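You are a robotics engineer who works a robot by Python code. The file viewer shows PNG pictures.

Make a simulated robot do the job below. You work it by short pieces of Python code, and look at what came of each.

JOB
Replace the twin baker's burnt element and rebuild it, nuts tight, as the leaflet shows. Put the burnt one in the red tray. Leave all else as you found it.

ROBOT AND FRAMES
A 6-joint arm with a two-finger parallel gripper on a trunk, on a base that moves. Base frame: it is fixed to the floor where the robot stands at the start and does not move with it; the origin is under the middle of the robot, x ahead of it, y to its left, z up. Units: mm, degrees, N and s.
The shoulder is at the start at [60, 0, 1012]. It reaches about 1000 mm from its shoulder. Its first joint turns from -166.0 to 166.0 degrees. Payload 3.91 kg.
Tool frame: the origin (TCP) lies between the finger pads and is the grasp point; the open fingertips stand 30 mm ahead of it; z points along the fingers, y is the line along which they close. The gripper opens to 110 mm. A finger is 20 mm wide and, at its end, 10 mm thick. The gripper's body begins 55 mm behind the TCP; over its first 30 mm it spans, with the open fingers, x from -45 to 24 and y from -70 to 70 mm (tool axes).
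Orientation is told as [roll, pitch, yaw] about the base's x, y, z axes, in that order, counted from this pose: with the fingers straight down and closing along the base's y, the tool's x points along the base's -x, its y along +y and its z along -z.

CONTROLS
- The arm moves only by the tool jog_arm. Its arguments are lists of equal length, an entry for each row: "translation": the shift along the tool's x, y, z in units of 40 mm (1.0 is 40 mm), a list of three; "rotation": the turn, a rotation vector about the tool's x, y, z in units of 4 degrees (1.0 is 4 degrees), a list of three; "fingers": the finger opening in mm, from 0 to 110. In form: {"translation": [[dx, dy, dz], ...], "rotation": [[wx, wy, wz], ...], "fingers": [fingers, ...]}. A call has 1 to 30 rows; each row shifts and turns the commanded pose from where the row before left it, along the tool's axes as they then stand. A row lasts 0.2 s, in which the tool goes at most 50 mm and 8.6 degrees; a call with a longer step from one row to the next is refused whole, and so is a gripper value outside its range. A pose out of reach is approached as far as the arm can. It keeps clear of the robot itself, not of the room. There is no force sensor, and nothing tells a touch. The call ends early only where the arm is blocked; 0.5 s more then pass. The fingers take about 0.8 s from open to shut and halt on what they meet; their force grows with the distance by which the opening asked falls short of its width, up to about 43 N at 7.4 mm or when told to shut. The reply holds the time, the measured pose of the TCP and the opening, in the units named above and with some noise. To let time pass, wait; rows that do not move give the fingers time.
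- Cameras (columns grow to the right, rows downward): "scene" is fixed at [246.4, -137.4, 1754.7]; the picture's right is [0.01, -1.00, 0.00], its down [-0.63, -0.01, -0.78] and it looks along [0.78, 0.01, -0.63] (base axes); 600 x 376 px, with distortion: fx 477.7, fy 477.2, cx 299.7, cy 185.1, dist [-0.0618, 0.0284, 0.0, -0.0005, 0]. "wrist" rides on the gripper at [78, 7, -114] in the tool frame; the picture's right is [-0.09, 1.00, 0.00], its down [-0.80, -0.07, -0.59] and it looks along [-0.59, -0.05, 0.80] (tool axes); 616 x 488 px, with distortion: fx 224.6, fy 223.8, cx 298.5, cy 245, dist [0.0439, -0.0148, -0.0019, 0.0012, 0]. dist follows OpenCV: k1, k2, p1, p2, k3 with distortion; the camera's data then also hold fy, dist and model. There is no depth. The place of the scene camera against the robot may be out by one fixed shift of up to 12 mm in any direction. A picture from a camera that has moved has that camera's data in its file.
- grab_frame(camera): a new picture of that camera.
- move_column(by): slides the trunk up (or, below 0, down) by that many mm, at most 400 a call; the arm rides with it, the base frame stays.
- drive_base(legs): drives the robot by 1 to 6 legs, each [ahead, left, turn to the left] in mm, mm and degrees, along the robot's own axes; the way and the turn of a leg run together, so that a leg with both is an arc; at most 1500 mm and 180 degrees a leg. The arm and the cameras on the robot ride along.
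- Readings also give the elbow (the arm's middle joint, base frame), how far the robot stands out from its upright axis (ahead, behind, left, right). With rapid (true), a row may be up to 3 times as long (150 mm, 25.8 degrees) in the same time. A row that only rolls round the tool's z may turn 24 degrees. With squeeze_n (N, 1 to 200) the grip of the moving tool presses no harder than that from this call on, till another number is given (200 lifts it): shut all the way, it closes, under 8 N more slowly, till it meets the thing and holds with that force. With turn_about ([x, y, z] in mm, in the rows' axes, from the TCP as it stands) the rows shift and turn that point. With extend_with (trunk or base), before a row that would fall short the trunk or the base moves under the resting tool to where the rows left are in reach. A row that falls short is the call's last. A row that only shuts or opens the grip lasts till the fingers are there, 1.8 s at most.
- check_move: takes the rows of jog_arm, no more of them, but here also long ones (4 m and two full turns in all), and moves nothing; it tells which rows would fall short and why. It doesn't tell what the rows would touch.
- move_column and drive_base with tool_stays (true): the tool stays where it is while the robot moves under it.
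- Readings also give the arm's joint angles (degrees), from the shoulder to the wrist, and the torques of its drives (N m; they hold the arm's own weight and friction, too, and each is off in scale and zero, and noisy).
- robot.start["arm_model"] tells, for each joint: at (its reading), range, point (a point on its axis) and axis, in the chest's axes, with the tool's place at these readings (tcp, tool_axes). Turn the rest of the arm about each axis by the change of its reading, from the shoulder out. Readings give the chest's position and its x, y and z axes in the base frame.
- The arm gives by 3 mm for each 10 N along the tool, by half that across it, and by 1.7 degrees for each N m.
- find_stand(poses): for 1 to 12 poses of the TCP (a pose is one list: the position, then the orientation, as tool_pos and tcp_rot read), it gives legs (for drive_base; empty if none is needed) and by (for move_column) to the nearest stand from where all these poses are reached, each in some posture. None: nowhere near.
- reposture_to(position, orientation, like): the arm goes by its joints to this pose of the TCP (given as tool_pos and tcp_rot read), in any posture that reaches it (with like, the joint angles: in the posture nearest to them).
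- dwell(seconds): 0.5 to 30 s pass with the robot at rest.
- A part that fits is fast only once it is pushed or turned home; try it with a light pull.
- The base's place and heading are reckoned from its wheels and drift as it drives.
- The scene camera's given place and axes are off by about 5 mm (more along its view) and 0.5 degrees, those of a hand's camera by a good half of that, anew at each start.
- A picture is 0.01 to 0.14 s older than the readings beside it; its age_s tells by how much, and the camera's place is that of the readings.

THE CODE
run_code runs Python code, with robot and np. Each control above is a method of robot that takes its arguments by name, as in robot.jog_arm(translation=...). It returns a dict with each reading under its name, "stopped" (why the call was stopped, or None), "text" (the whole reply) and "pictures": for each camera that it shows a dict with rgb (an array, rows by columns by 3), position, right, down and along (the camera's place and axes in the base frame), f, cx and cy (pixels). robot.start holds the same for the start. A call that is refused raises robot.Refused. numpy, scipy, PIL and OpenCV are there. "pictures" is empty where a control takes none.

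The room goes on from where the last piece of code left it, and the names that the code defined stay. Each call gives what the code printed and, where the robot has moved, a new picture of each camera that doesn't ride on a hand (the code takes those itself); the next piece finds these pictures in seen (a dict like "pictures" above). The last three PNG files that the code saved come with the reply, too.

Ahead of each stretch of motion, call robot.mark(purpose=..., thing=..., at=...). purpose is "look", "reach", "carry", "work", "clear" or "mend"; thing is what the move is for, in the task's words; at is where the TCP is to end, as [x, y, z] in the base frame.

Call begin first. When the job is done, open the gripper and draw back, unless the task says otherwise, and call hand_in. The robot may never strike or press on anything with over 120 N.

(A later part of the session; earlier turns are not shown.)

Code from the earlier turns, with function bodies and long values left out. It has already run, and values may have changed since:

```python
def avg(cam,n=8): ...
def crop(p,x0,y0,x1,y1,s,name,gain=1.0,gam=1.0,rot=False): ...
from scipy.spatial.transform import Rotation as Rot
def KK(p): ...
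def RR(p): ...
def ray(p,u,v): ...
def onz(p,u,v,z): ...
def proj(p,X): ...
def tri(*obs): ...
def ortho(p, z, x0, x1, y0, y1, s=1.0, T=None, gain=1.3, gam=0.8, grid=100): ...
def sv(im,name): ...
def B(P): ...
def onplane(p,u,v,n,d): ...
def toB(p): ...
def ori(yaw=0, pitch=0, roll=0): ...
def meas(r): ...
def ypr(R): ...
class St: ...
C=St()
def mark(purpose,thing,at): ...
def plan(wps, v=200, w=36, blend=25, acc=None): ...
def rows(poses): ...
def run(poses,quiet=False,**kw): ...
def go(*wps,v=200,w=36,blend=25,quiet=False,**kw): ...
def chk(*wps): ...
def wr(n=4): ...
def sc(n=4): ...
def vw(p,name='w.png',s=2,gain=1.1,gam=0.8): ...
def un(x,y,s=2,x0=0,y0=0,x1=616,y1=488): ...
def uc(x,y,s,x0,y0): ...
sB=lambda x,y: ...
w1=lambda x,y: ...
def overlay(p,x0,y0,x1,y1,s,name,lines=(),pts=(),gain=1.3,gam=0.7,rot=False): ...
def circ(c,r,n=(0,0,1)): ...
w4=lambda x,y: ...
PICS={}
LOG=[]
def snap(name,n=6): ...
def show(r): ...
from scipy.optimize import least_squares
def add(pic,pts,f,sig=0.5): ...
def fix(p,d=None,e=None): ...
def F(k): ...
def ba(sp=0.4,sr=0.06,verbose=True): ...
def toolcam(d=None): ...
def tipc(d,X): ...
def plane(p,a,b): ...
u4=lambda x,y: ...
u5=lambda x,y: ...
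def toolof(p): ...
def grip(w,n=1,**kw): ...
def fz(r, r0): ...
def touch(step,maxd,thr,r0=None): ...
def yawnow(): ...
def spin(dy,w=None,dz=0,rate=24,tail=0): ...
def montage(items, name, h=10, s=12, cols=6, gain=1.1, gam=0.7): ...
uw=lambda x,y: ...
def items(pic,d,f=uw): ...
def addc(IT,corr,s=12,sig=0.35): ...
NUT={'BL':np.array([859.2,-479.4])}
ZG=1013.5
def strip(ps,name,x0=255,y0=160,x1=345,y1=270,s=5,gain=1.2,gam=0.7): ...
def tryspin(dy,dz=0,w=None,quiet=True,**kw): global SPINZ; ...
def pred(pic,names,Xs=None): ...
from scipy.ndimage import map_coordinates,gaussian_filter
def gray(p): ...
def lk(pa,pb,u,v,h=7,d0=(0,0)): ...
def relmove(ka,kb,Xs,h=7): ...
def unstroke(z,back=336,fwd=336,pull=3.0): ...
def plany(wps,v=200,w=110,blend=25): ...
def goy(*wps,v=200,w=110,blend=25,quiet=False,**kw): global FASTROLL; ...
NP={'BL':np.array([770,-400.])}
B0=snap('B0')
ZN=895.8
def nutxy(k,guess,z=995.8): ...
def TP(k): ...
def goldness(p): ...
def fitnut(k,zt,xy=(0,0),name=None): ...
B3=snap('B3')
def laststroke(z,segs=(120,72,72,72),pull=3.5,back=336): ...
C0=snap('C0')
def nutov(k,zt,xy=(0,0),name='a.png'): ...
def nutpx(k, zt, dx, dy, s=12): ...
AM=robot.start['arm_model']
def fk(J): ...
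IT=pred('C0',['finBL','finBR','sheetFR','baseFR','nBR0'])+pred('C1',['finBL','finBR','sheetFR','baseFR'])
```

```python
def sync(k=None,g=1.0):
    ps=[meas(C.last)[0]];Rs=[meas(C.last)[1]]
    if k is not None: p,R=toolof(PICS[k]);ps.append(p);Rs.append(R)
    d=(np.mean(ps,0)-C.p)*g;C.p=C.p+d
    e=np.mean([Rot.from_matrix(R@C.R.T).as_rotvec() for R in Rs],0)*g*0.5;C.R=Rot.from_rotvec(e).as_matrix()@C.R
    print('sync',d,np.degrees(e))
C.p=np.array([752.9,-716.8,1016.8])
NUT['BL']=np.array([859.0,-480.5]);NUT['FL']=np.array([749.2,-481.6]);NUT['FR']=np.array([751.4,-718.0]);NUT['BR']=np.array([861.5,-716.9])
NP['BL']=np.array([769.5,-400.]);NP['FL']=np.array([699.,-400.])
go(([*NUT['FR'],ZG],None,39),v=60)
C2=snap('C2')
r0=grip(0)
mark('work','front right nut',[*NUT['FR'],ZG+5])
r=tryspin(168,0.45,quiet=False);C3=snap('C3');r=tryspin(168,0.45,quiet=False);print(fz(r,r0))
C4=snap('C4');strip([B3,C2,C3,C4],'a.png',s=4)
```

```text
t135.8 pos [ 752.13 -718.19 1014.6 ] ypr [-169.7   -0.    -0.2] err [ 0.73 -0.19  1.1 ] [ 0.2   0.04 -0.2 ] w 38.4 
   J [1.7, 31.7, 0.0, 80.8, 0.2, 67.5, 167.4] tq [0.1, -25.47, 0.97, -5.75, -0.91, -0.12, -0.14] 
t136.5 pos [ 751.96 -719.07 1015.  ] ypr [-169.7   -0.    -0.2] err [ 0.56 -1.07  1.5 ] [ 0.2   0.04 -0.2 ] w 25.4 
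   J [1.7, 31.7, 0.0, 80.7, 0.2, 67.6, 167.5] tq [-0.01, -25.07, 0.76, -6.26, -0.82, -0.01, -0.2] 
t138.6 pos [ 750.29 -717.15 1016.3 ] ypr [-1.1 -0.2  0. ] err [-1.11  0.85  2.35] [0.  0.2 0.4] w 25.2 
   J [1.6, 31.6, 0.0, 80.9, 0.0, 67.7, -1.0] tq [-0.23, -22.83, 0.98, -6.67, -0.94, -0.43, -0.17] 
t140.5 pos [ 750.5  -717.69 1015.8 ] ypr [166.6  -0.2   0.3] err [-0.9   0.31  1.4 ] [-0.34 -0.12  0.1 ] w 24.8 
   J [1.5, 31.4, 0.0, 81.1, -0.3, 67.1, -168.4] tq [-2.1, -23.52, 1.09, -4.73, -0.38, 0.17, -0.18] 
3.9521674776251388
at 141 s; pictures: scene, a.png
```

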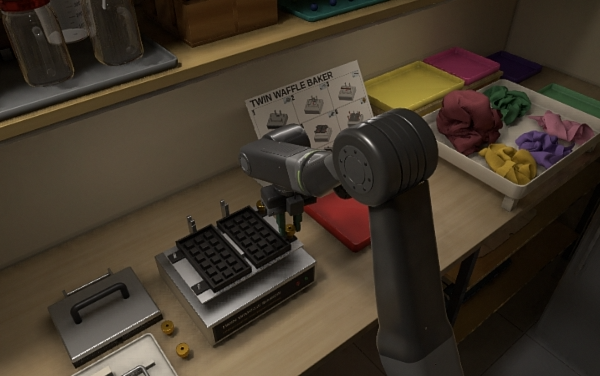

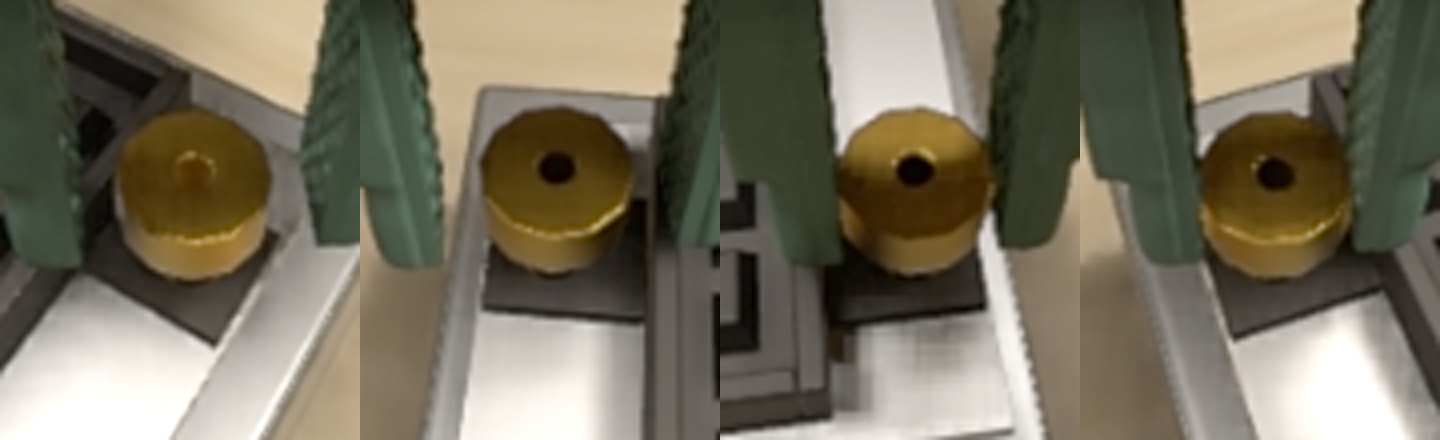

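```python
for k in(1,2,3): unstroke(ZG+0.7*k,pull=1.0)
C5=snap('C5')
free=laststroke(ZG+2.8);print(free,yawnow())
C6=snap('C6');strip([C4,C5,C6],'a.png',s=4)
```

```text
t148.9 pos [ 751.45 -717.28 1016.5 ] ypr [166.5  -0.1   0.1] err [0.05 0.72 1.3 ] [-0.12 -0.07 -0.  ] w 25.8 
   J [1.5, 31.5, 0.0, 80.8, -0.1, 67.6, -168.3] tq [-1.31, -25.46, 0.77, -6.88, -0.74, -0.24, -0.07] 
F -2.9 rise 1.8 w 25.8 [-1.82, -24.03, 0.89, -5.95, -0.31, 0.12, -0.15]
t157.3 pos [ 750.53 -717.33 1018.  ] ypr [166.3  -0.   -0.1] err [-0.87  0.67  2.1 ] [ 0.1  -0.02 -0.2 ] w 25.3 
   J [1.6, 31.4, 0.0, 80.6, 0.0, 68.0, -168.3] tq [-1.8, -25.61, 1.19, -6.36, -0.62, -0.36, -0.09] 
F -1.7 rise 1.8 w 25.3 [-0.58, -24.9, 0.63, -5.71, -0.88, -0.09, -0.08]
t165.7 pos [ 750.97 -716.91 1019.  ] ypr [166.4  -0.    0.2] err [-0.43  1.09  2.4 ] [-0.19  0.05 -0.1 ] w 24.9 
   J [1.5, 31.3, 0.0, 80.6, -0.2, 68.1, -168.3] tq [-1.86, -28.14, 1.09, -7.15, -1.03, -0.35, -0.11] 
F -5.0 rise 0.5 w 25.1 [0.82, -25.07, 0.86, -5.92, -1.1, -0.04, -0.12]
turned 120 F -0.8 dz 2.2 [0.3, -25.13, 0.98, -5.93, -0.89, -0.11, -0.16]
True -49.5
at 172 s; pictures: scene, a.png
```

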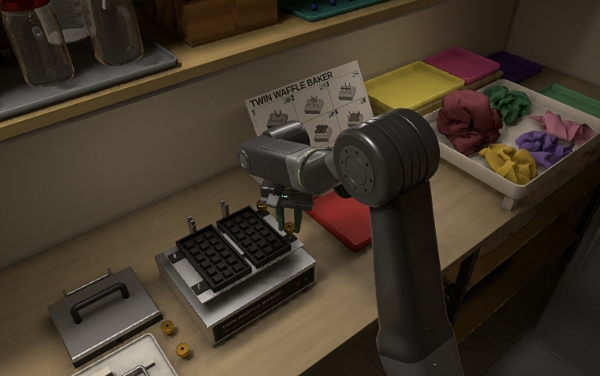

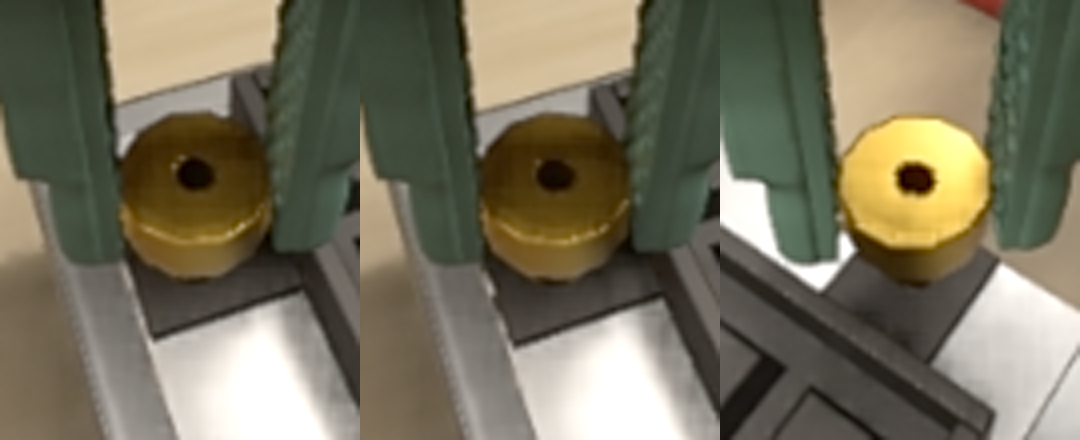

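```python
NP['FR']=np.array([645,-812.])
mark('carry','front right nut',[*NP['FR'],ZN])
r0=C.last
r=goy(([*NUT['FR'],1034],None,0,60),quiet=True);print(fz(r,r0))
assert fz(r,r0)>-4
C7=snap('C7');sync('C7')
goy(([*NUT['FR'],1042],None,0,100),([660,-800,1020],-75),([*NP['FR'],950],-90),([*NP['FR'],914],-90,None,120),([*NP['FR'],900.5],-90,None,50),blend=25)
C8=snap('C8')
touch(1.5,9,2.5)
strip([B0,C8],'a.png',s=3.5)
```

```text
0.8320010258364127
sync [-0.99  1.05  4.47] [-0.09 -0.03 -0.06]
t175.5 pos [ 645.07 -811.75  899.1 ] ypr [-89.9  -0.    0. ] err [ 0.07  0.25 -1.4 ] [ 0.09 -0.03  0.1 ] w 25.8 
   J [15.3, 34.3, 0.0, 100.6, 0.0, 45.1, 74.0] tq [-0.89, -23.94, 0.88, -3.29, -0.66, -0.13, -0.05] 
z 899.0 dz 0.7 F 0.7 [-0.86, -23.28, 0.73, -3.39, -0.77, -0.15, -0.02] 25.8
z 897.5 dz 1.0 F 4.4 [0.28, -20.8, 1.18, -3.21, -0.78, -0.42, -0.13] 25.8
at 176 s; pictures: scene, a.png
```

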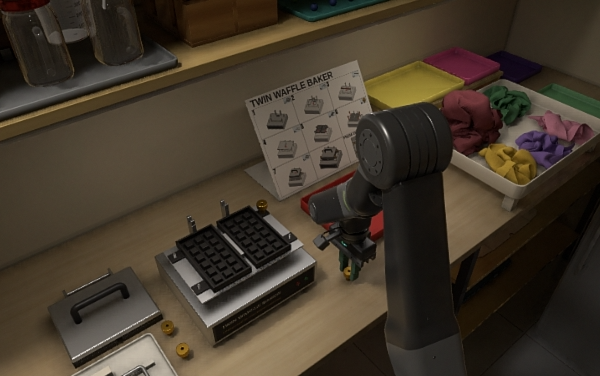

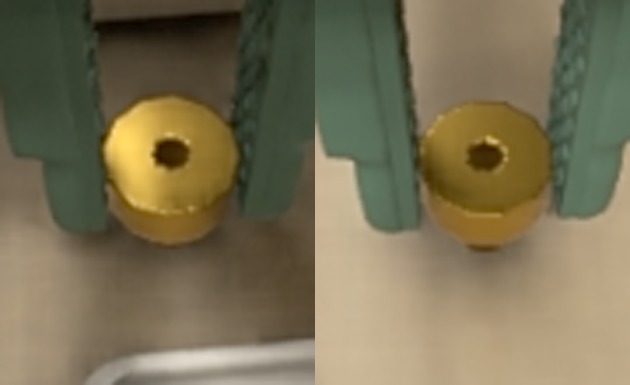

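```python
mark('clear','front right nut',[*NP['FR'],950])
grip(39,quiet=True)
C9=snap('C9')
mark('reach','back right nut',[*NUT['BR'],ZG])
goy(([*NP['FR'],955],-90,None,150),([690,-800,1040],-112),([*NUT['BR'],1048],-163),([*NUT['BR'],1030],-169,None,60),blend=25,v=220)
D0=snap('D0');sync('D0',0.7);D0['cmd']=(C.p.copy(),C.R.copy());crop(D0,0,0,616,340,2.0,'w.png',1.1,0.7,rot=True)
nutov('D0',C.p[2]-995.8)
```

```text
t180.3 pos [ 862.16 -718.43 1030.4 ] ypr [-169.     0.3    0.1] err [ 0.66 -1.53  0.4 ] [-0.17  0.18  0.  ] w 38.8 
   J [1.2, 44.1, 0.0, 57.2, -0.2, 79.0, 167.5] tq [-0.12, -33.16, 0.88, -6.04, -0.95, -0.08, -0.15] 
sync [ 0.94 -1.31  0.05] [-0.05  0.08 -0.01]
at 180 s; pictures: scene, w.png, a.png
```

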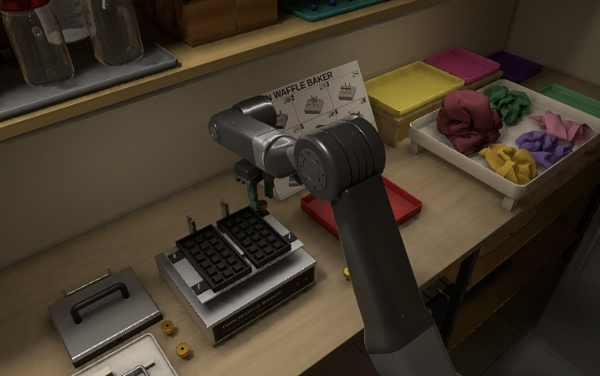

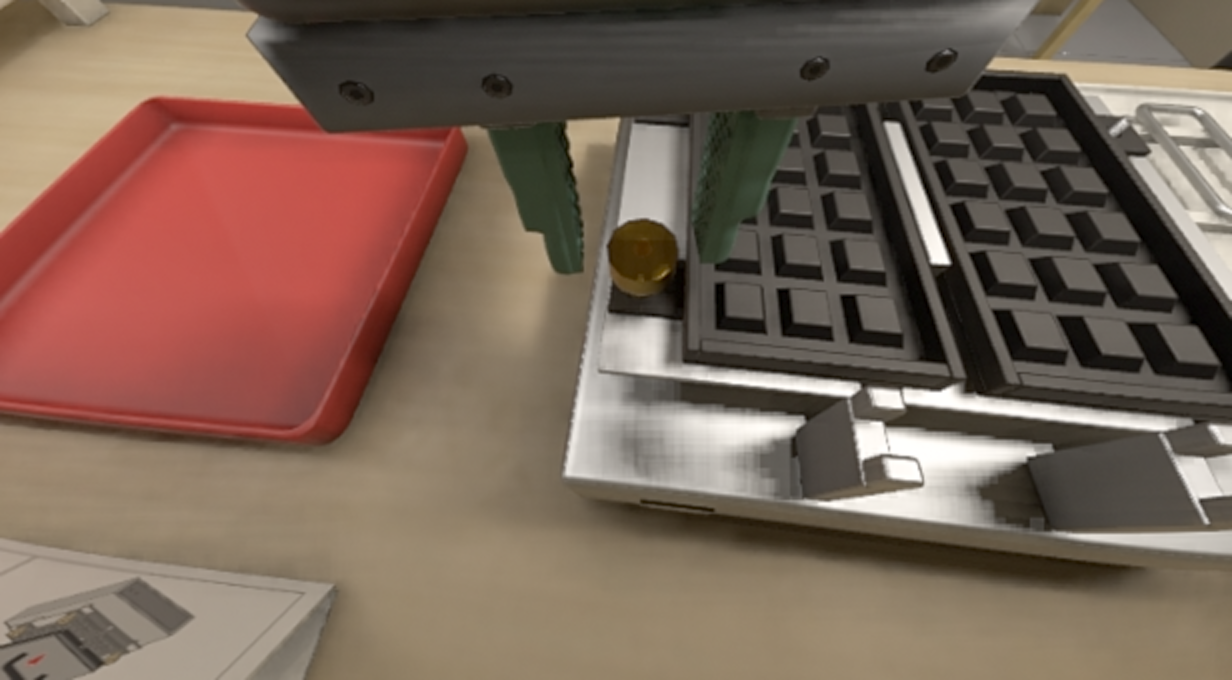

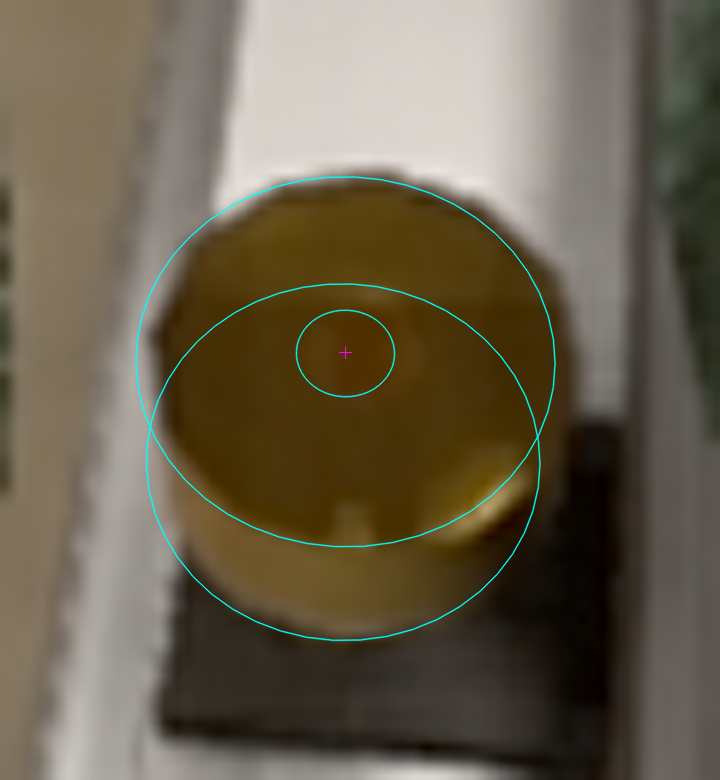

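```python
NUT['BR']=np.array([861.9,-717.0])
go(([*NUT['BR'],ZG],None,39),v=60)
D1=snap('D1')
r0=grip(0,quiet=True)
mark('work','back right nut',[*NUT['BR'],ZG+5])
r=tryspin(336,0.9,quiet=False);print(fz(r,r0))
D2=snap('D2')
for k in(1,2,3): unstroke(ZG+0.4*k,pull=0.8)
D3=snap('D3')
free=laststroke(ZG+1.6);print(free,yawnow())
D4=snap('D4');strip([D1,D2,D3,D4],'a.png',s=4)
```

```text
t181.1 pos [ 861.06 -717.07 1013.6 ] ypr [-168.9    0.3    0.1] err [-0.84 -0.07  0.1 ] [-0.12  0.1   0.11] w 38.8 
   J [1.1, 44.9, 0.0, 58.5, -0.2, 76.8, 167.5] tq [-1.09, -32.81, 0.46, -6.17, -1.02, -0.13, -0.04] 
t185.2 pos [ 862.21 -716.57 1013.6 ] ypr [167.1   0.1   0. ] err [ 0.31  0.43 -0.8 ] [-0.02 -0.08  0.11] w 24.8 
   J [1.1, 44.8, 0.0, 58.6, 0.0, 76.6, -168.6] tq [-2.85, -32.18, 0.98, -7.63, -0.53, -0.5, -0.05] 
-0.07719083513943965
t193.7 pos [ 861.62 -717.5  1014.1 ] ypr [167.   -0.1   0.2] err [-0.28 -0.5  -0.6 ] [-0.26 -0.23  0.01] w 25.8 
   J [1.1, 44.7, 0.0, 58.7, -0.2, 76.6, -168.4] tq [-1.76, -33.22, 1.29, -6.88, -0.88, -0.28, -0.07] 
F -1.5 rise -0.8 w 25.8 [-1.14, -32.24, 1.19, -6.44, -0.87, 0.0, -0.1]
t202.2 pos [ 862.79 -716.63 1016.8 ] ypr [167.   -0.    0.1] err [0.89 0.37 1.7 ] [-0.14 -0.15  0.01] w 25.8 
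   J [1.1, 44.6, 0.0, 58.5, -0.1, 76.7, -168.6] tq [-1.31, -32.29, 1.09, -7.14, -0.91, -0.06, -0.04] 
F -0.3 rise 1.3 w 25.8 [-1.09, -32.44, 0.88, -6.83, -0.91, 0.08, -0.01]
t210.9 pos [ 861.52 -717.3  1017.5 ] ypr [167.2   0.4   0.3] err [-0.38 -0.3   2.  ] [-0.24  0.28  0.21] w 24.6 
   J [1.1, 44.6, 0.0, 58.4, -0.1, 77.1, -168.5] tq [-1.82, -32.86, 0.76, -7.56, -0.82, -0.31, -0.05] 
F -0.6 rise 1.3 w 24.6 [-1.4, -32.28, 0.68, -7.47, -0.83, -0.15, -0.14]
turned 120 F -1.3 dz 2.2 [-1.9, -32.56, 1.0, -7.49, -0.76, -0.28, -0.02]
True -49.00586481712526
at 218 s; pictures: scene, a.png
```

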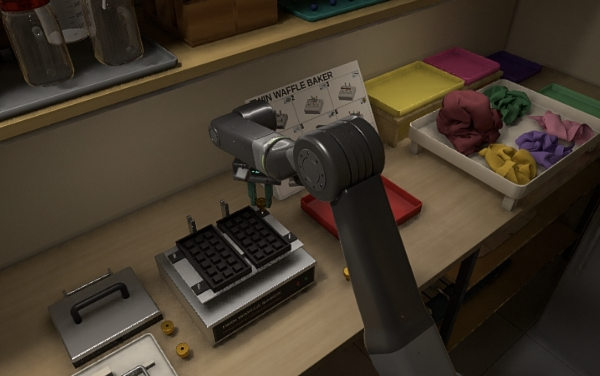

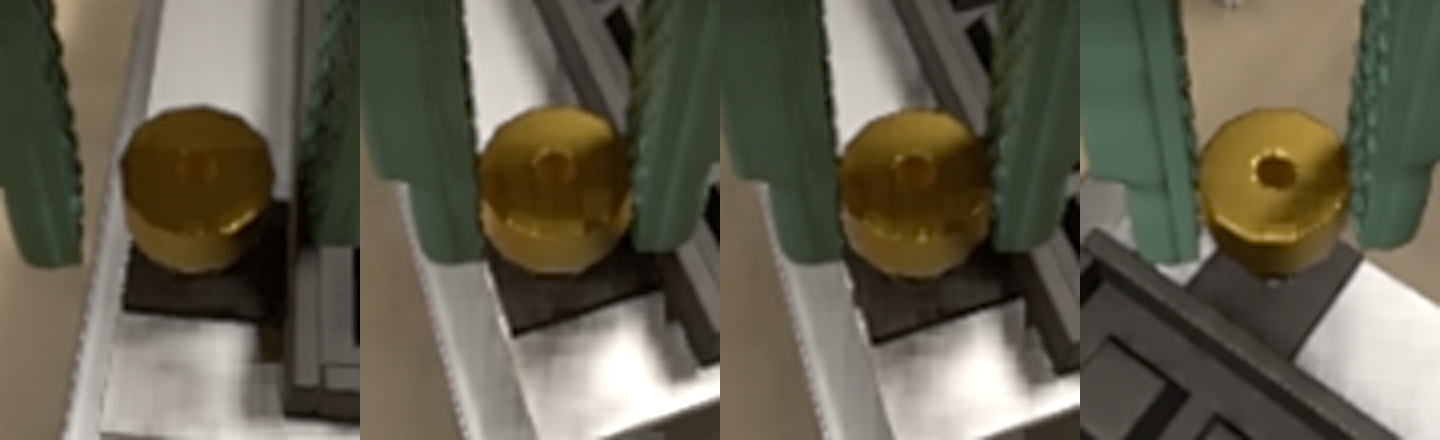

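```python
NP['BR']=np.array([575,-812.])
mark('carry','back right nut',[*NP['BR'],ZN])
r0=C.last
r=goy(([*NUT['BR'],1034],None,0,60),quiet=True);print(fz(r,r0))
assert fz(r,r0)>-4
D5=snap('D5');sync('D5')
goy(([*NUT['BR'],1044],None,0,100),([640,-800,1025],-80),([*NP['BR'],955],-90),([*NP['BR'],914],-90,None,120),([*NP['BR'],899],-90,None,50),blend=25)
D6=snap('D6')
touch(1.5,9,2.5)
strip([B0,D6],'a.png',s=3.5)
```

```text
1.230895361559202
sync [-0.05  1.43  2.72] [-0.09 -0.05  0.08]
t221.4 pos [ 574.1  -814.28  898.5 ] ypr [-89.9   0.1   0. ] err [-0.9  -2.28 -0.5 ] [ 0.18 -0.02  0.1 ] w 26.1 
   J [18.6, 29.0, 0.0, 111.1, -0.1, 39.7, 70.9] tq [-0.32, -19.5, 0.95, -2.75, -0.66, -0.13, -0.11] 
z 897.5 dz 0.5 F -0.1 [-0.71, -19.94, 0.92, -2.46, -0.73, -0.15, -0.04] 26.1
z 896.0 dz 1.8 F 6.5 [-0.33, -16.49, 0.79, -1.92, -0.51, -0.15, -0.05] 26.1
at 222 s; pictures: scene, a.png
```

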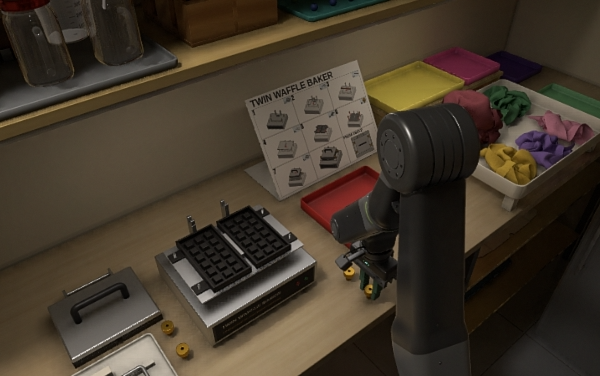

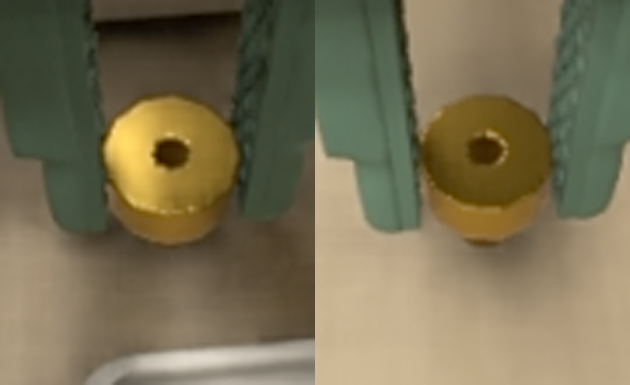

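```python
IT=pred('C0',['finBL','finBR','sheetFR','baseFR'])+pred('D0',['finBL','finBR','sheetBR','plRBR','plRBL','plLBR','forkRF','forkRB','leafBL'])+pred('B2',['finBL','finBR','plLBL','plLBR','plRBL'])
montage(IT,'c.png',cols=6)
sv(ortho(F('C0'),979.5,700,900,-745,-560,6,gain=1.5,gam=0.6,grid=20),'a.png')
sv(ortho(F('N0'),979.5,740,910,-640,-450,6,gain=1.5,gam=0.6,grid=20),'b.png')
```

```text
at 222 s; pictures: c.png, a.png, b.png
```

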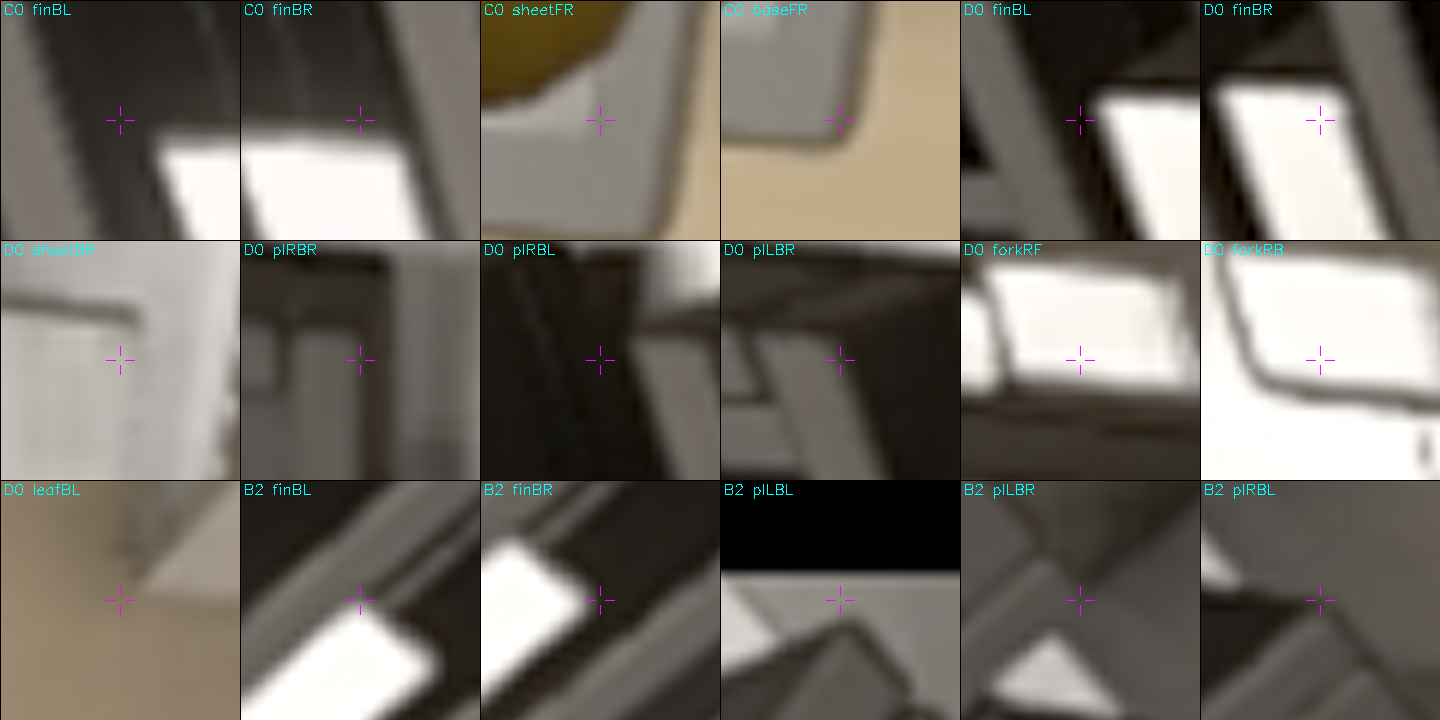

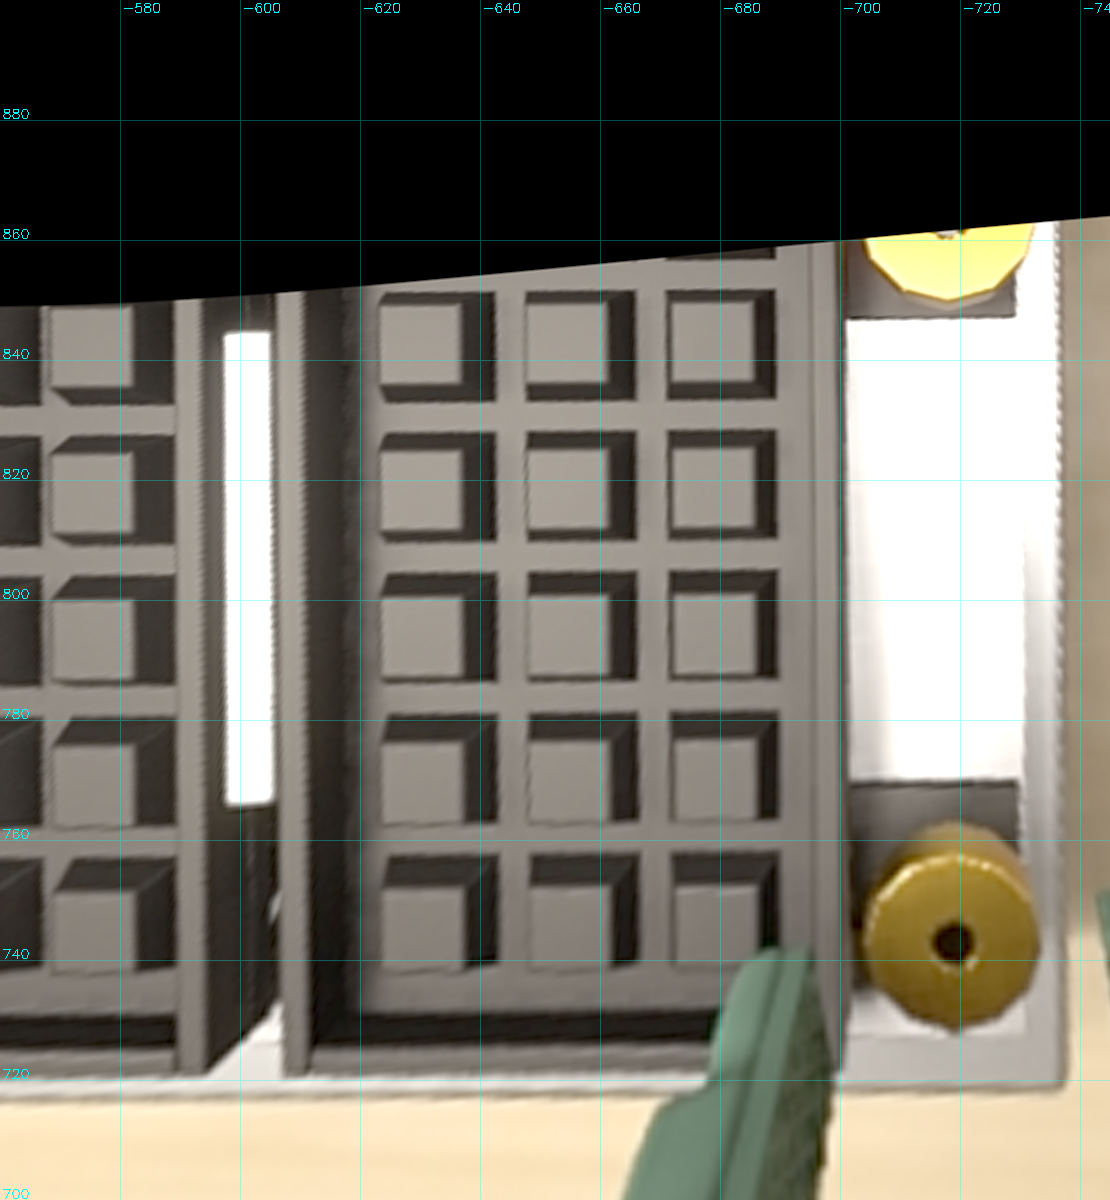

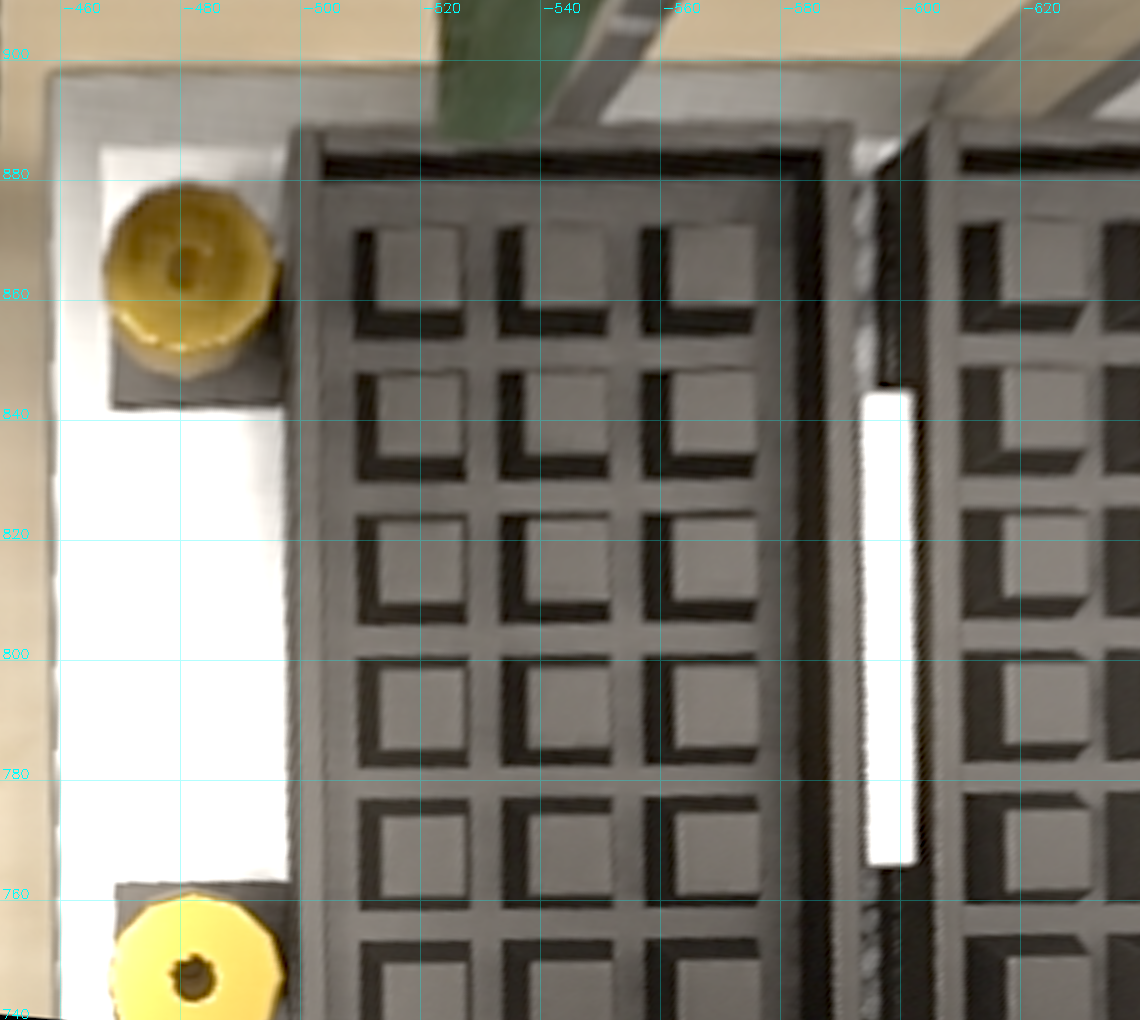

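```python
YB=0.6
mark('clear','back right nut',[*NP['BR'],950])
grip(39,quiet=True)
D7=snap('D7')
PG={'R':np.array([806.0,-697.7]),'L':np.array([804.0,-501.3])}
mark('reach','right plate',[*PG['R'],1001])
goy(([*NP['BR'],950],-90,39,150),([630,-790,1035],-62,25),([*PG['R'],1040],-6,9),([*PG['R'],1016],YB,9,60),blend=25,v=220)
E0=snap('E0');sync('E0',0.7);E0['cmd']=(C.p.copy(),C.R.copy());crop(E0,0,0,616,340,2.0,'w.png',1.1,0.7,rot=True)
def tline(y,z,x0=-90,x1=90): return np.array([[x,y,z] for x in np.linspace(x0,x1,30)])
zt=C.p[2]-979.5
overlay(TP('E0'),250,20,350,270,5,'a.png',[tline(2.25,zt),tline(-2.25,zt)],rot=True,gain=1.6)
```

```text
t226.6 pos [ 805.24 -698.7  1018.  ] ypr [0.5 0.1 0.1] err [-0.76 -1.    2.  ] [ 0.11  0.18 -0.1 ] w 8.8 
   J [-0.5, 37.3, 0.0, 71.1, 0.1, 71.4, -0.4] tq [-0.24, -29.18, 0.96, -5.95, -0.96, -0.12, -0.02] 
sync [-0.44 -0.81  0.83] [ 0.    0.06 -0.04]
at 227 s; pictures: scene, w.png, a.png
```

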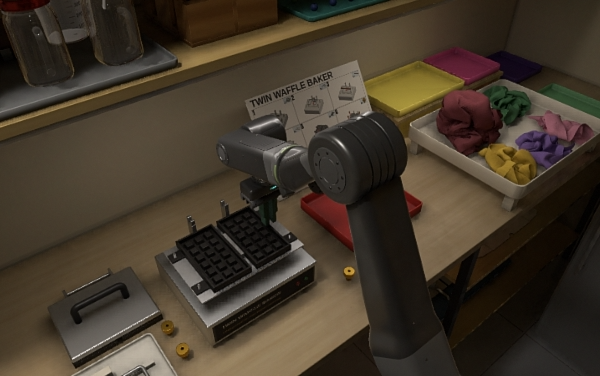

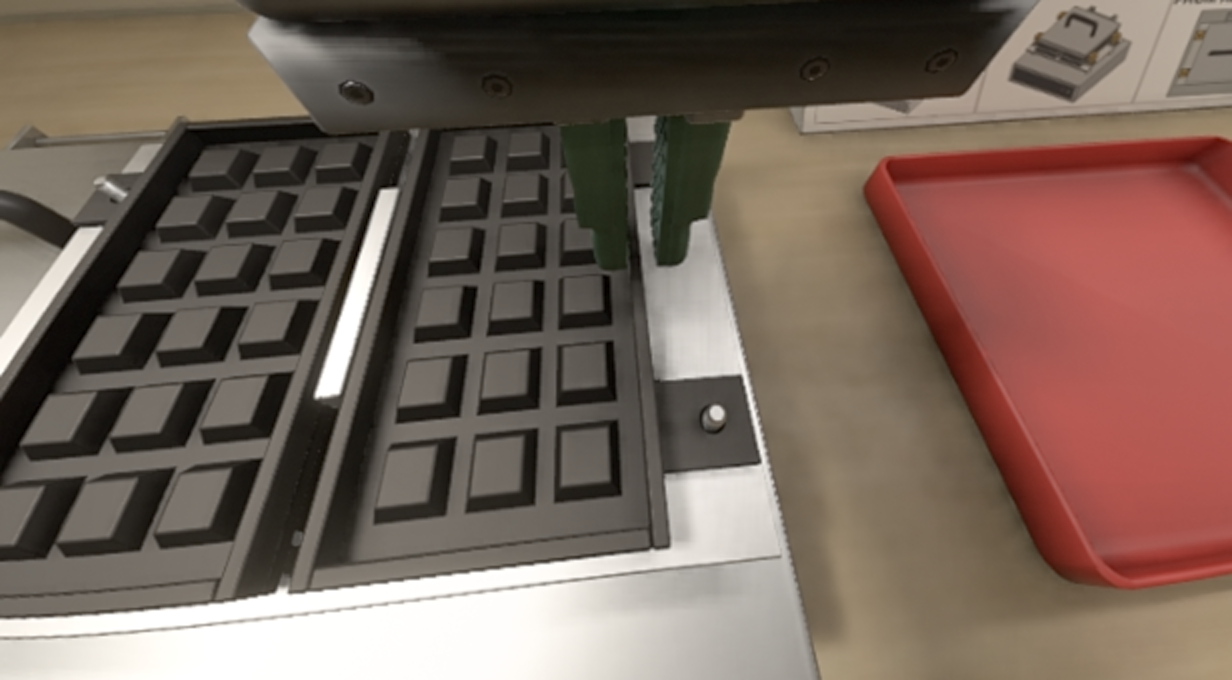

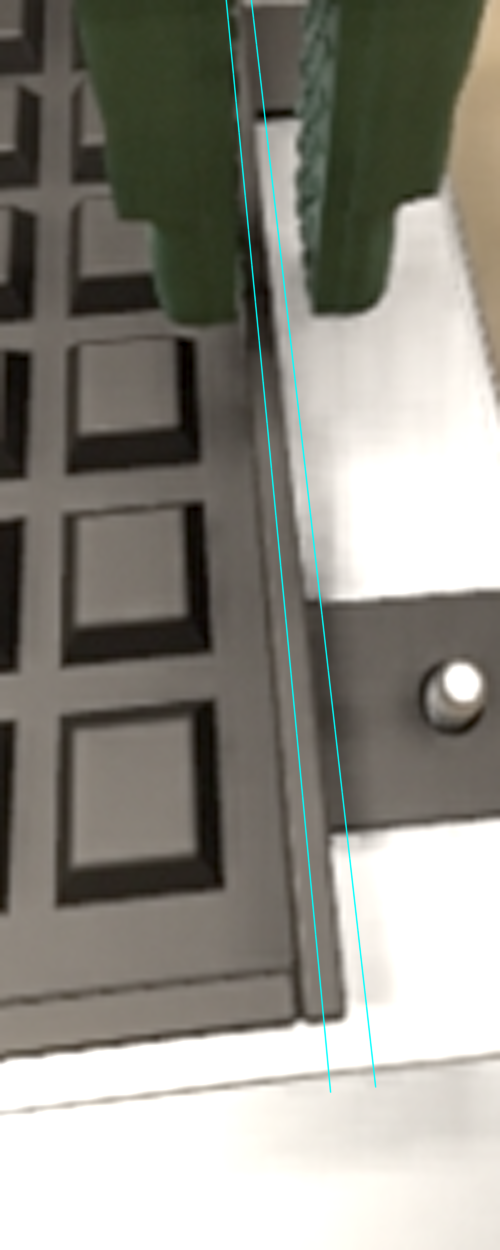

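```python
def WP(k):
    q=TP(k);p,R=PICS[k]['cmd'];q['position']=p+R@q['position'];q['right'],q['down'],q['along']=(R@RR(q)).T;return q
def vprof(k,z,us,v0,v1,gam=0.5):
    q=WP(k);vs=np.arange(v0,v1,0.05);out=[]
    g=PICS[k]['rgb'].mean(2)**gam
    for u in us:
        pr=np.mean([map_coordinates(g,proj(q,np.c_[np.full_like(vs,u+du),vs,np.full_like(vs,z)]).T[::-1],order=3) for du in(-3,-1.5,0,1.5,3)],0)
        d=np.gradient(pr);ii=[i for i in range(1,len(d)-1) if abs(d[i])>abs(d[i-1]) and abs(d[i])>=abs(d[i+1]) and abs(d[i])>0.02]
        print(u,[(round(vs[i],1),round(d[i],2)) for i in ii])
sv(ortho(WP('E0'),979.5,710,830,-735,-660,9,gain=1.6,gam=0.7,grid=10),'a.png')
vprof('E0',979.5,[730,745,775,785],-704,-688)
print(C.p)
```

```text
730 [(np.float64(-700.5), np.float32(0.02)), (np.float64(-699.6), np.float32(-0.37)), (np.float64(-698.6), np.float32(0.08)), (np.float64(-696.0), np.float32(0.05)), (np.float64(-695.2), np.float32(-0.23)), (np.float64(-694.4), np.float32(0.14))]
745 [(np.float64(-703.1), np.float32(-0.03)), (np.float64(-699.0), np.float32(0.13)), (np.float64(-695.1), np.float32(-0.16)), (np.float64(-694.2), np.float32(0.11))]
775 [(np.float64(-703.3), np.float32(-0.02)), (np.float64(-700.2), np.float32(0.03)), (np.float64(-699.2), np.float32(-0.29)), (np.float64(-698.1), np.float32(0.05)), (np.float64(-695.0), np.float32(-0.09)), (np.float64(-693.9), np.float32(0.07))]
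785 [(np.float64(-699.1), np.float32(-0.2)), (np.float64(-697.8), np.float32(0.03)), (np.float64(-694.9), np.float32(-0.09))]
[ 805.56 -698.51 1016.83]
at 227 s; pictures: a.png
```

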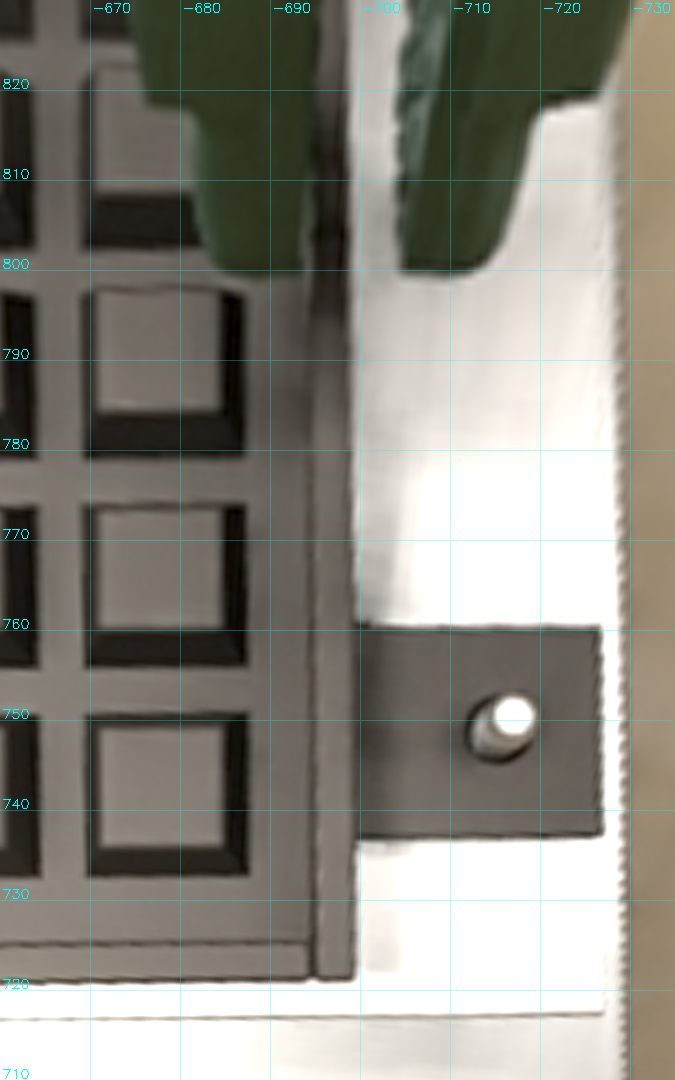

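```python
r0=C.last
r=go(([805.6,-698.6,1006],ori(0.45),9),v=40);print(fz(r,r0))
touch(2,8,3.5,r0)
E1=snap('E1');strip([E0,E1],'a.png',gain=1.6,s=6)
```

```text
t227.2 pos [ 805.   -697.38 1007.6 ] ypr [ 0.5 -0.   0. ] err [-0.6   1.22  1.6 ] [0.   0.   0.05] w 8.8 
   J [-0.6, 37.9, 0.0, 71.9, 0.1, 70.0, -0.3] tq [-0.7, -27.28, 1.04, -5.72, -1.0, -0.09, -0.02] 
2.144221344604243
z 1004.0 dz 1.6 F 3.6 [0.0, -25.0, 1.21, -6.2, -0.67, -0.54, -0.1] 8.8
at 228 s; pictures: scene, a.png
```

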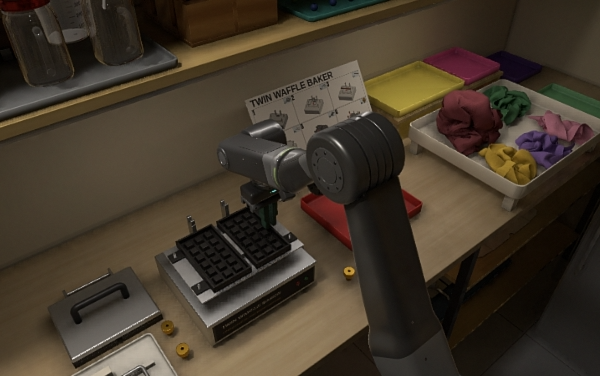

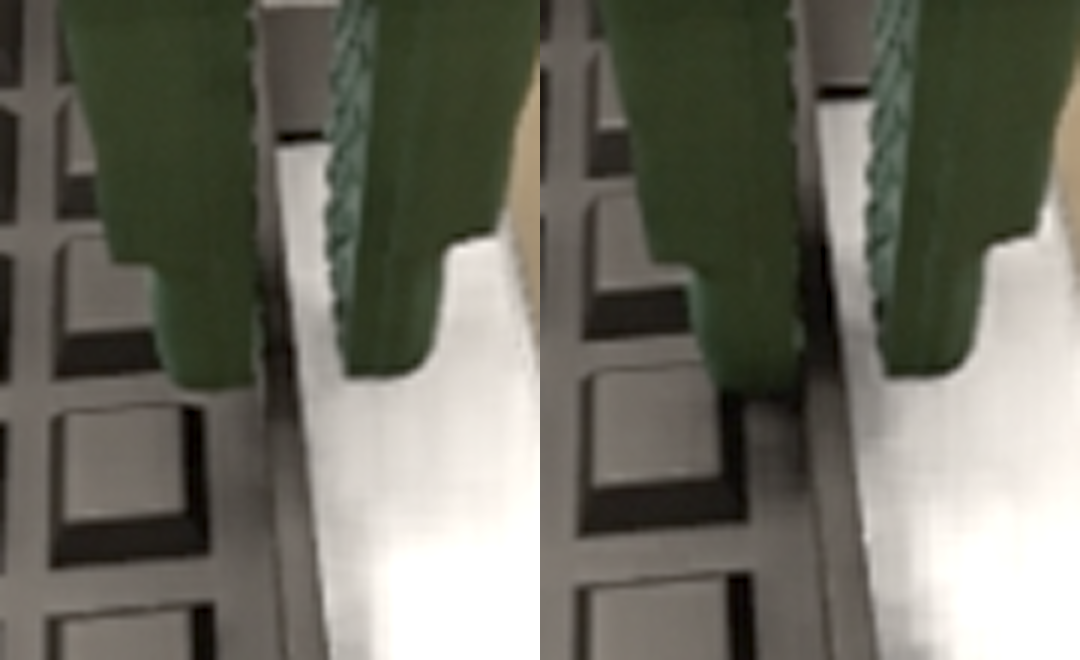

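```python
def jac(J):
    T=np.eye(4);ax=[];pt=[]
    for i in range(7):
        a=np.array(AM['axis'][i],float);ax.append(T[:3,:3]@a);pt.append(T[:3,:3]@AM['point'][i]+T[:3,3])
        if np.linalg.norm(a)<.5: continue
        R=Rot.from_rotvec(a/np.linalg.norm(a)*np.radians(J[i]-AM['at'][i])).as_matrix();M=np.eye(4);M[:3,:3]=R;M[:3,3]=np.array(AM['point'][i])-R@AM['point'][i];T=T@M
    tip=T[:3,:3]@(np.array(AM['tcp'])+[0,0,-30])+T[:3,3]
    return np.array([np.cross(a,tip-p)/1000 for a,p in zip(ax,pt)])
def force(r,r0):
    Jm=jac(r['joint angles']);d=np.array(r['joint torques'])-np.array(r0['joint torques']);w=1/np.array([.5,.7,1e3,.5,.1,.14,.06])
    return -np.linalg.lstsq(Jm*w[:,None],d*w,rcond=None)[0]
print(force(C.last,r0))
def pnp(ka,kb,Xs,h=6):
    # where the tool really is in kb, in the frame in which ka's believed pose is true
    qa,qb=WP(ka),WP(kb);uv=proj(qa,Xs);d0=proj(qb,Xs)-uv
    D=[lk(PICS[ka],PICS[kb],*x,h,np.round(d)) for x,d in zip(uv,d0)];d=np.array([x[0] for x in D]);p,R=PICS[kb]['cmd']
    def cam(e):
        Q=Rot.from_rotvec(np.radians(e[3:])).as_matrix();q=dict(qb);q['position']=p+e[:3]+Q@(qb['position']-p);q['right'],q['down'],q['along']=(Q@RR(qb)).T;return q
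    s=least_squares(lambda e:np.concatenate([((proj(cam(e),Xs)-uv-d)/0.2).ravel(),e[3:]/0.4]),np.zeros(6),loss='soft_l1')
    print(kb,'dev from believed',s.x,'rms %.2f'%(s.fun[:-3].std()*0.2),np.round([x[1] for x in D],2));return s.x
ue=lambda x,y:un(x,y,2,0,0,616,340)
XE=np.array([onz(WP('E0'),*ue(*xy),z) for xy,z in[((316,398),977.6),((338,396),977.6),((384,188),977.6),((668,546),979.5),((293,592),979.5),((742,376),966.5),((760,463),966.5),((778,556),962.5),((885,160),880),((1105,585),880),((180,118),979.5)]])
e=pnp('E0','E1',XE);print(C.p+e[:3])
```

```text
[-2.37  0.14  5.71]
E1 dev from believed [-0.12 -0.1   2.46  0.1  -0.31 -0.04] rms 0.23 [0.07 0.1  0.07 0.05 0.22 0.19 0.17 0.18 0.07 0.16 0.25]
[ 805.48 -698.7  1006.46]
at 228 s; pictures: none, as the robot has not moved
```

```python
r=run([(C.p+[0,1.6,0],C.R,6),(C.p+[0,1.6,0],C.R,0)],quiet=True);r=grip(0);print(force(r,r0))
E2=snap('E2');e=pnp('E0','E2',XE);print(C.p+e[:3]);strip([E0,E1,E2],'a.png',gain=1.6,s=5)
```

```text
t228.7 pos [ 805.88 -695.91 1005.5 ] ypr [ 0.5 -0.   0.1] err [0.28 1.09 1.5 ] [0.1  0.   0.05] w 4.8 
   J [-0.7, 38.1, 0.0, 71.7, 0.2, 70.1, -0.3] tq [-1.33, -25.32, 0.77, -5.0, -0.46, -0.15, 0.05] 
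[-0.52 -1.05  5.4 ]
E2 dev from believed [ 0.09 -0.11  2.26  0.22 -0.15  0.1 ] rms 0.29 [0.05 0.07 0.08 0.05 0.17 0.43 0.38 0.22 0.07 0.12 0.25]
[ 805.69 -697.11 1006.26]
at 229 s; pictures: scene, a.png
```

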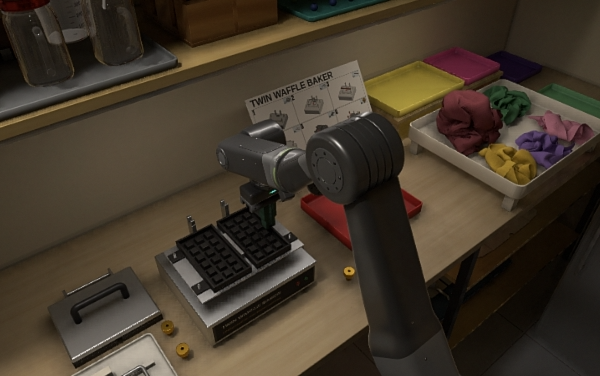

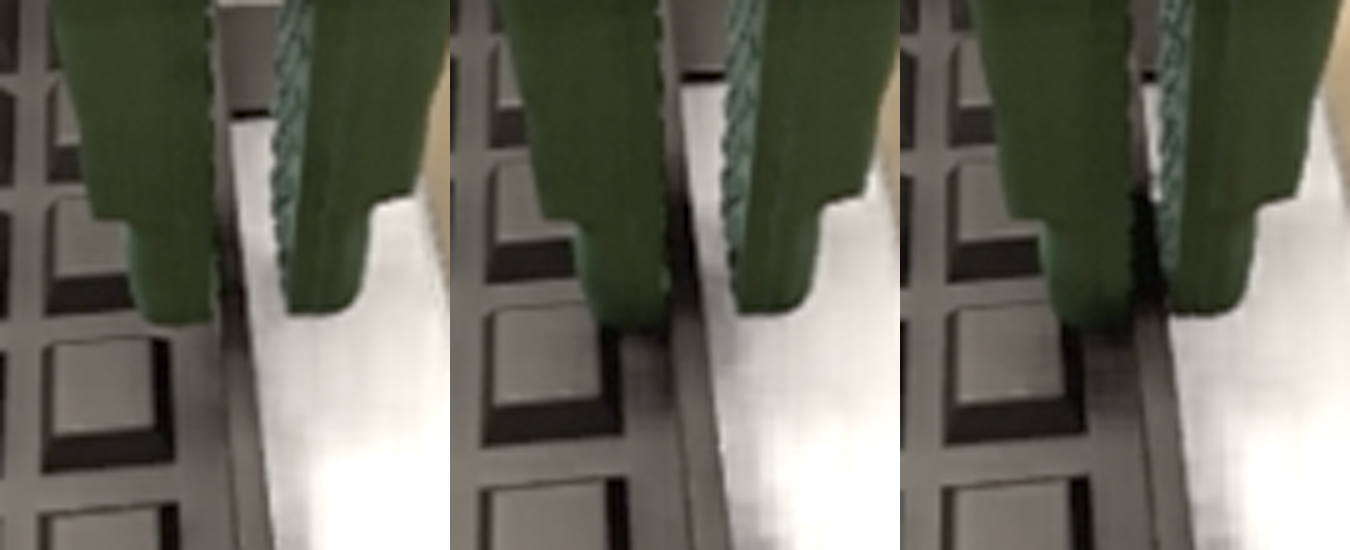

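```python
vprof('E0',979.5,[735,750],-612,-585)
PG={'R':np.array([754.0,-652.4])}
mark('mend','right plate',[*PG['R'],999])
run([(C.p+[0,-1.6,2],C.R,9)]*2,quiet=True)
goy(([*C.p[:2],1017],None,9,60),([*PG['R'],1017],None,97,70),blend=4,quiet=True)
grip(97)
E3=snap('E3');crop(E3,60,60,560,300,3,'w.png',1.4,0.7,rot=True)
e=pnp('E0','E3',XE[[0,1,3,4,7,8,9]])
sv(ortho(WP('E3'),979.5,700,800,-735,-570,8,gain=1.6,gam=0.7,grid=10),'a.png')
vprof('E3',979.5,[728,738],-612,-585);vprof('E3',979.5,[728,738],-704,-690)
```

```text
735 [(np.float64(-610.5), np.float32(0.21)), (np.float64(-607.2), np.float32(0.03)), (np.float64(-606.2), np.float32(-0.27)), (np.float64(-603.5), np.float32(-0.03)), (np.float64(-600.6), np.float32(0.03)), (np.float64(-593.6), np.float32(0.18)), (np.float64(-589.1), np.float32(-0.28)), (np.float64(-587.9), np.float32(0.03))]
750 [(np.float64(-610.6), np.float32(0.21)), (np.float64(-605.7), np.float32(-0.31)), (np.float64(-604.8), np.float32(0.03)), (np.float64(-604.0), np.float32(0.03)), (np.float64(-601.3), np.float32(-0.03)), (np.float64(-600.6), np.float32(0.04)), (np.float64(-593.6), np.float32(0.19)), (np.float64(-589.0), np.float32(-0.15))]
t231.4 pos [ 754.18 -651.27 1018.2 ] ypr [ 0.6 -0.   0. ] err [0.18 1.13 1.2 ] [0.   0.   0.15] w 96.6 
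   J [-6.1, 30.9, 0.0, 81.3, 0.0, 67.7, 5.2] tq [0.26, -23.53, 0.88, -6.34, -0.85, 0.02, -0.18] 
E3 dev from believed [-3.15 -0.54  6.75  1.23 -0.99  0.9 ] rms 4.74 [0.21 0.42 0.41 0.21 0.68 1.06 0.46]
728 [(np.float64(-608.7), np.float32(-0.05)), (np.float64(-607.5), np.float32(0.37)), (np.float64(-606.5), np.float32(-0.08)), (np.float64(-603.3), np.float32(-0.17)), (np.float64(-601.4), np.float32(-0.04)), (np.float64(-600.4), np.float32(-0.1)), (np.float64(-598.4), np.float32(0.04)), (np.float64(-594.9), np.float32(0.18)), (np.float64(-591.2), np.float32(-0.09)), (np.float64(-590.3), np.float32(0.08)), (np.float64(-587.6), np.float32(-0.15)), (np.float64(-586.4), np.float32(0.02))]
738 [(np.float64(-612.0), np.float32(0.2)), (np.float64(-608.7), np.float32(-0.04)), (np.float64(-607.5), np.float32(0.32)), (np.float64(-606.4), np.float32(-0.07)), (np.float64(-604.2), np.float32(-0.11)), (np.float64(-603.3), np.float32(-0.11)), (np.float64(-600.1), np.float32(-0.1)), (np.float64(-598.3), np.float32(0.06)), (np.float64(-595.0), np.float32(0.2)), (np.float64(-591.2), np.float32(-0.1)), (np.float64(-590.3), np.float32(0.07)), (np.float64(-587.5), np.float32(-0.25)), (np.float64(-586.2), np.float32(0.03))]
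728 [(np.float64(-700.4), np.float32(-0.31)), (np.float64(-699.0), np.float32(0.03)), (np.float64(-696.2), np.float32(-0.18)), (np.float64(-692.3), np.float32(-0.03))]
738 [(np.float64(-700.8), np.float32(-0.04)), (np.float64(-696.2), np.float32(-0.14)), (np.float64(-692.4), np.float32(-0.03))]
at 231 s; pictures: scene, w.png, a.png
```

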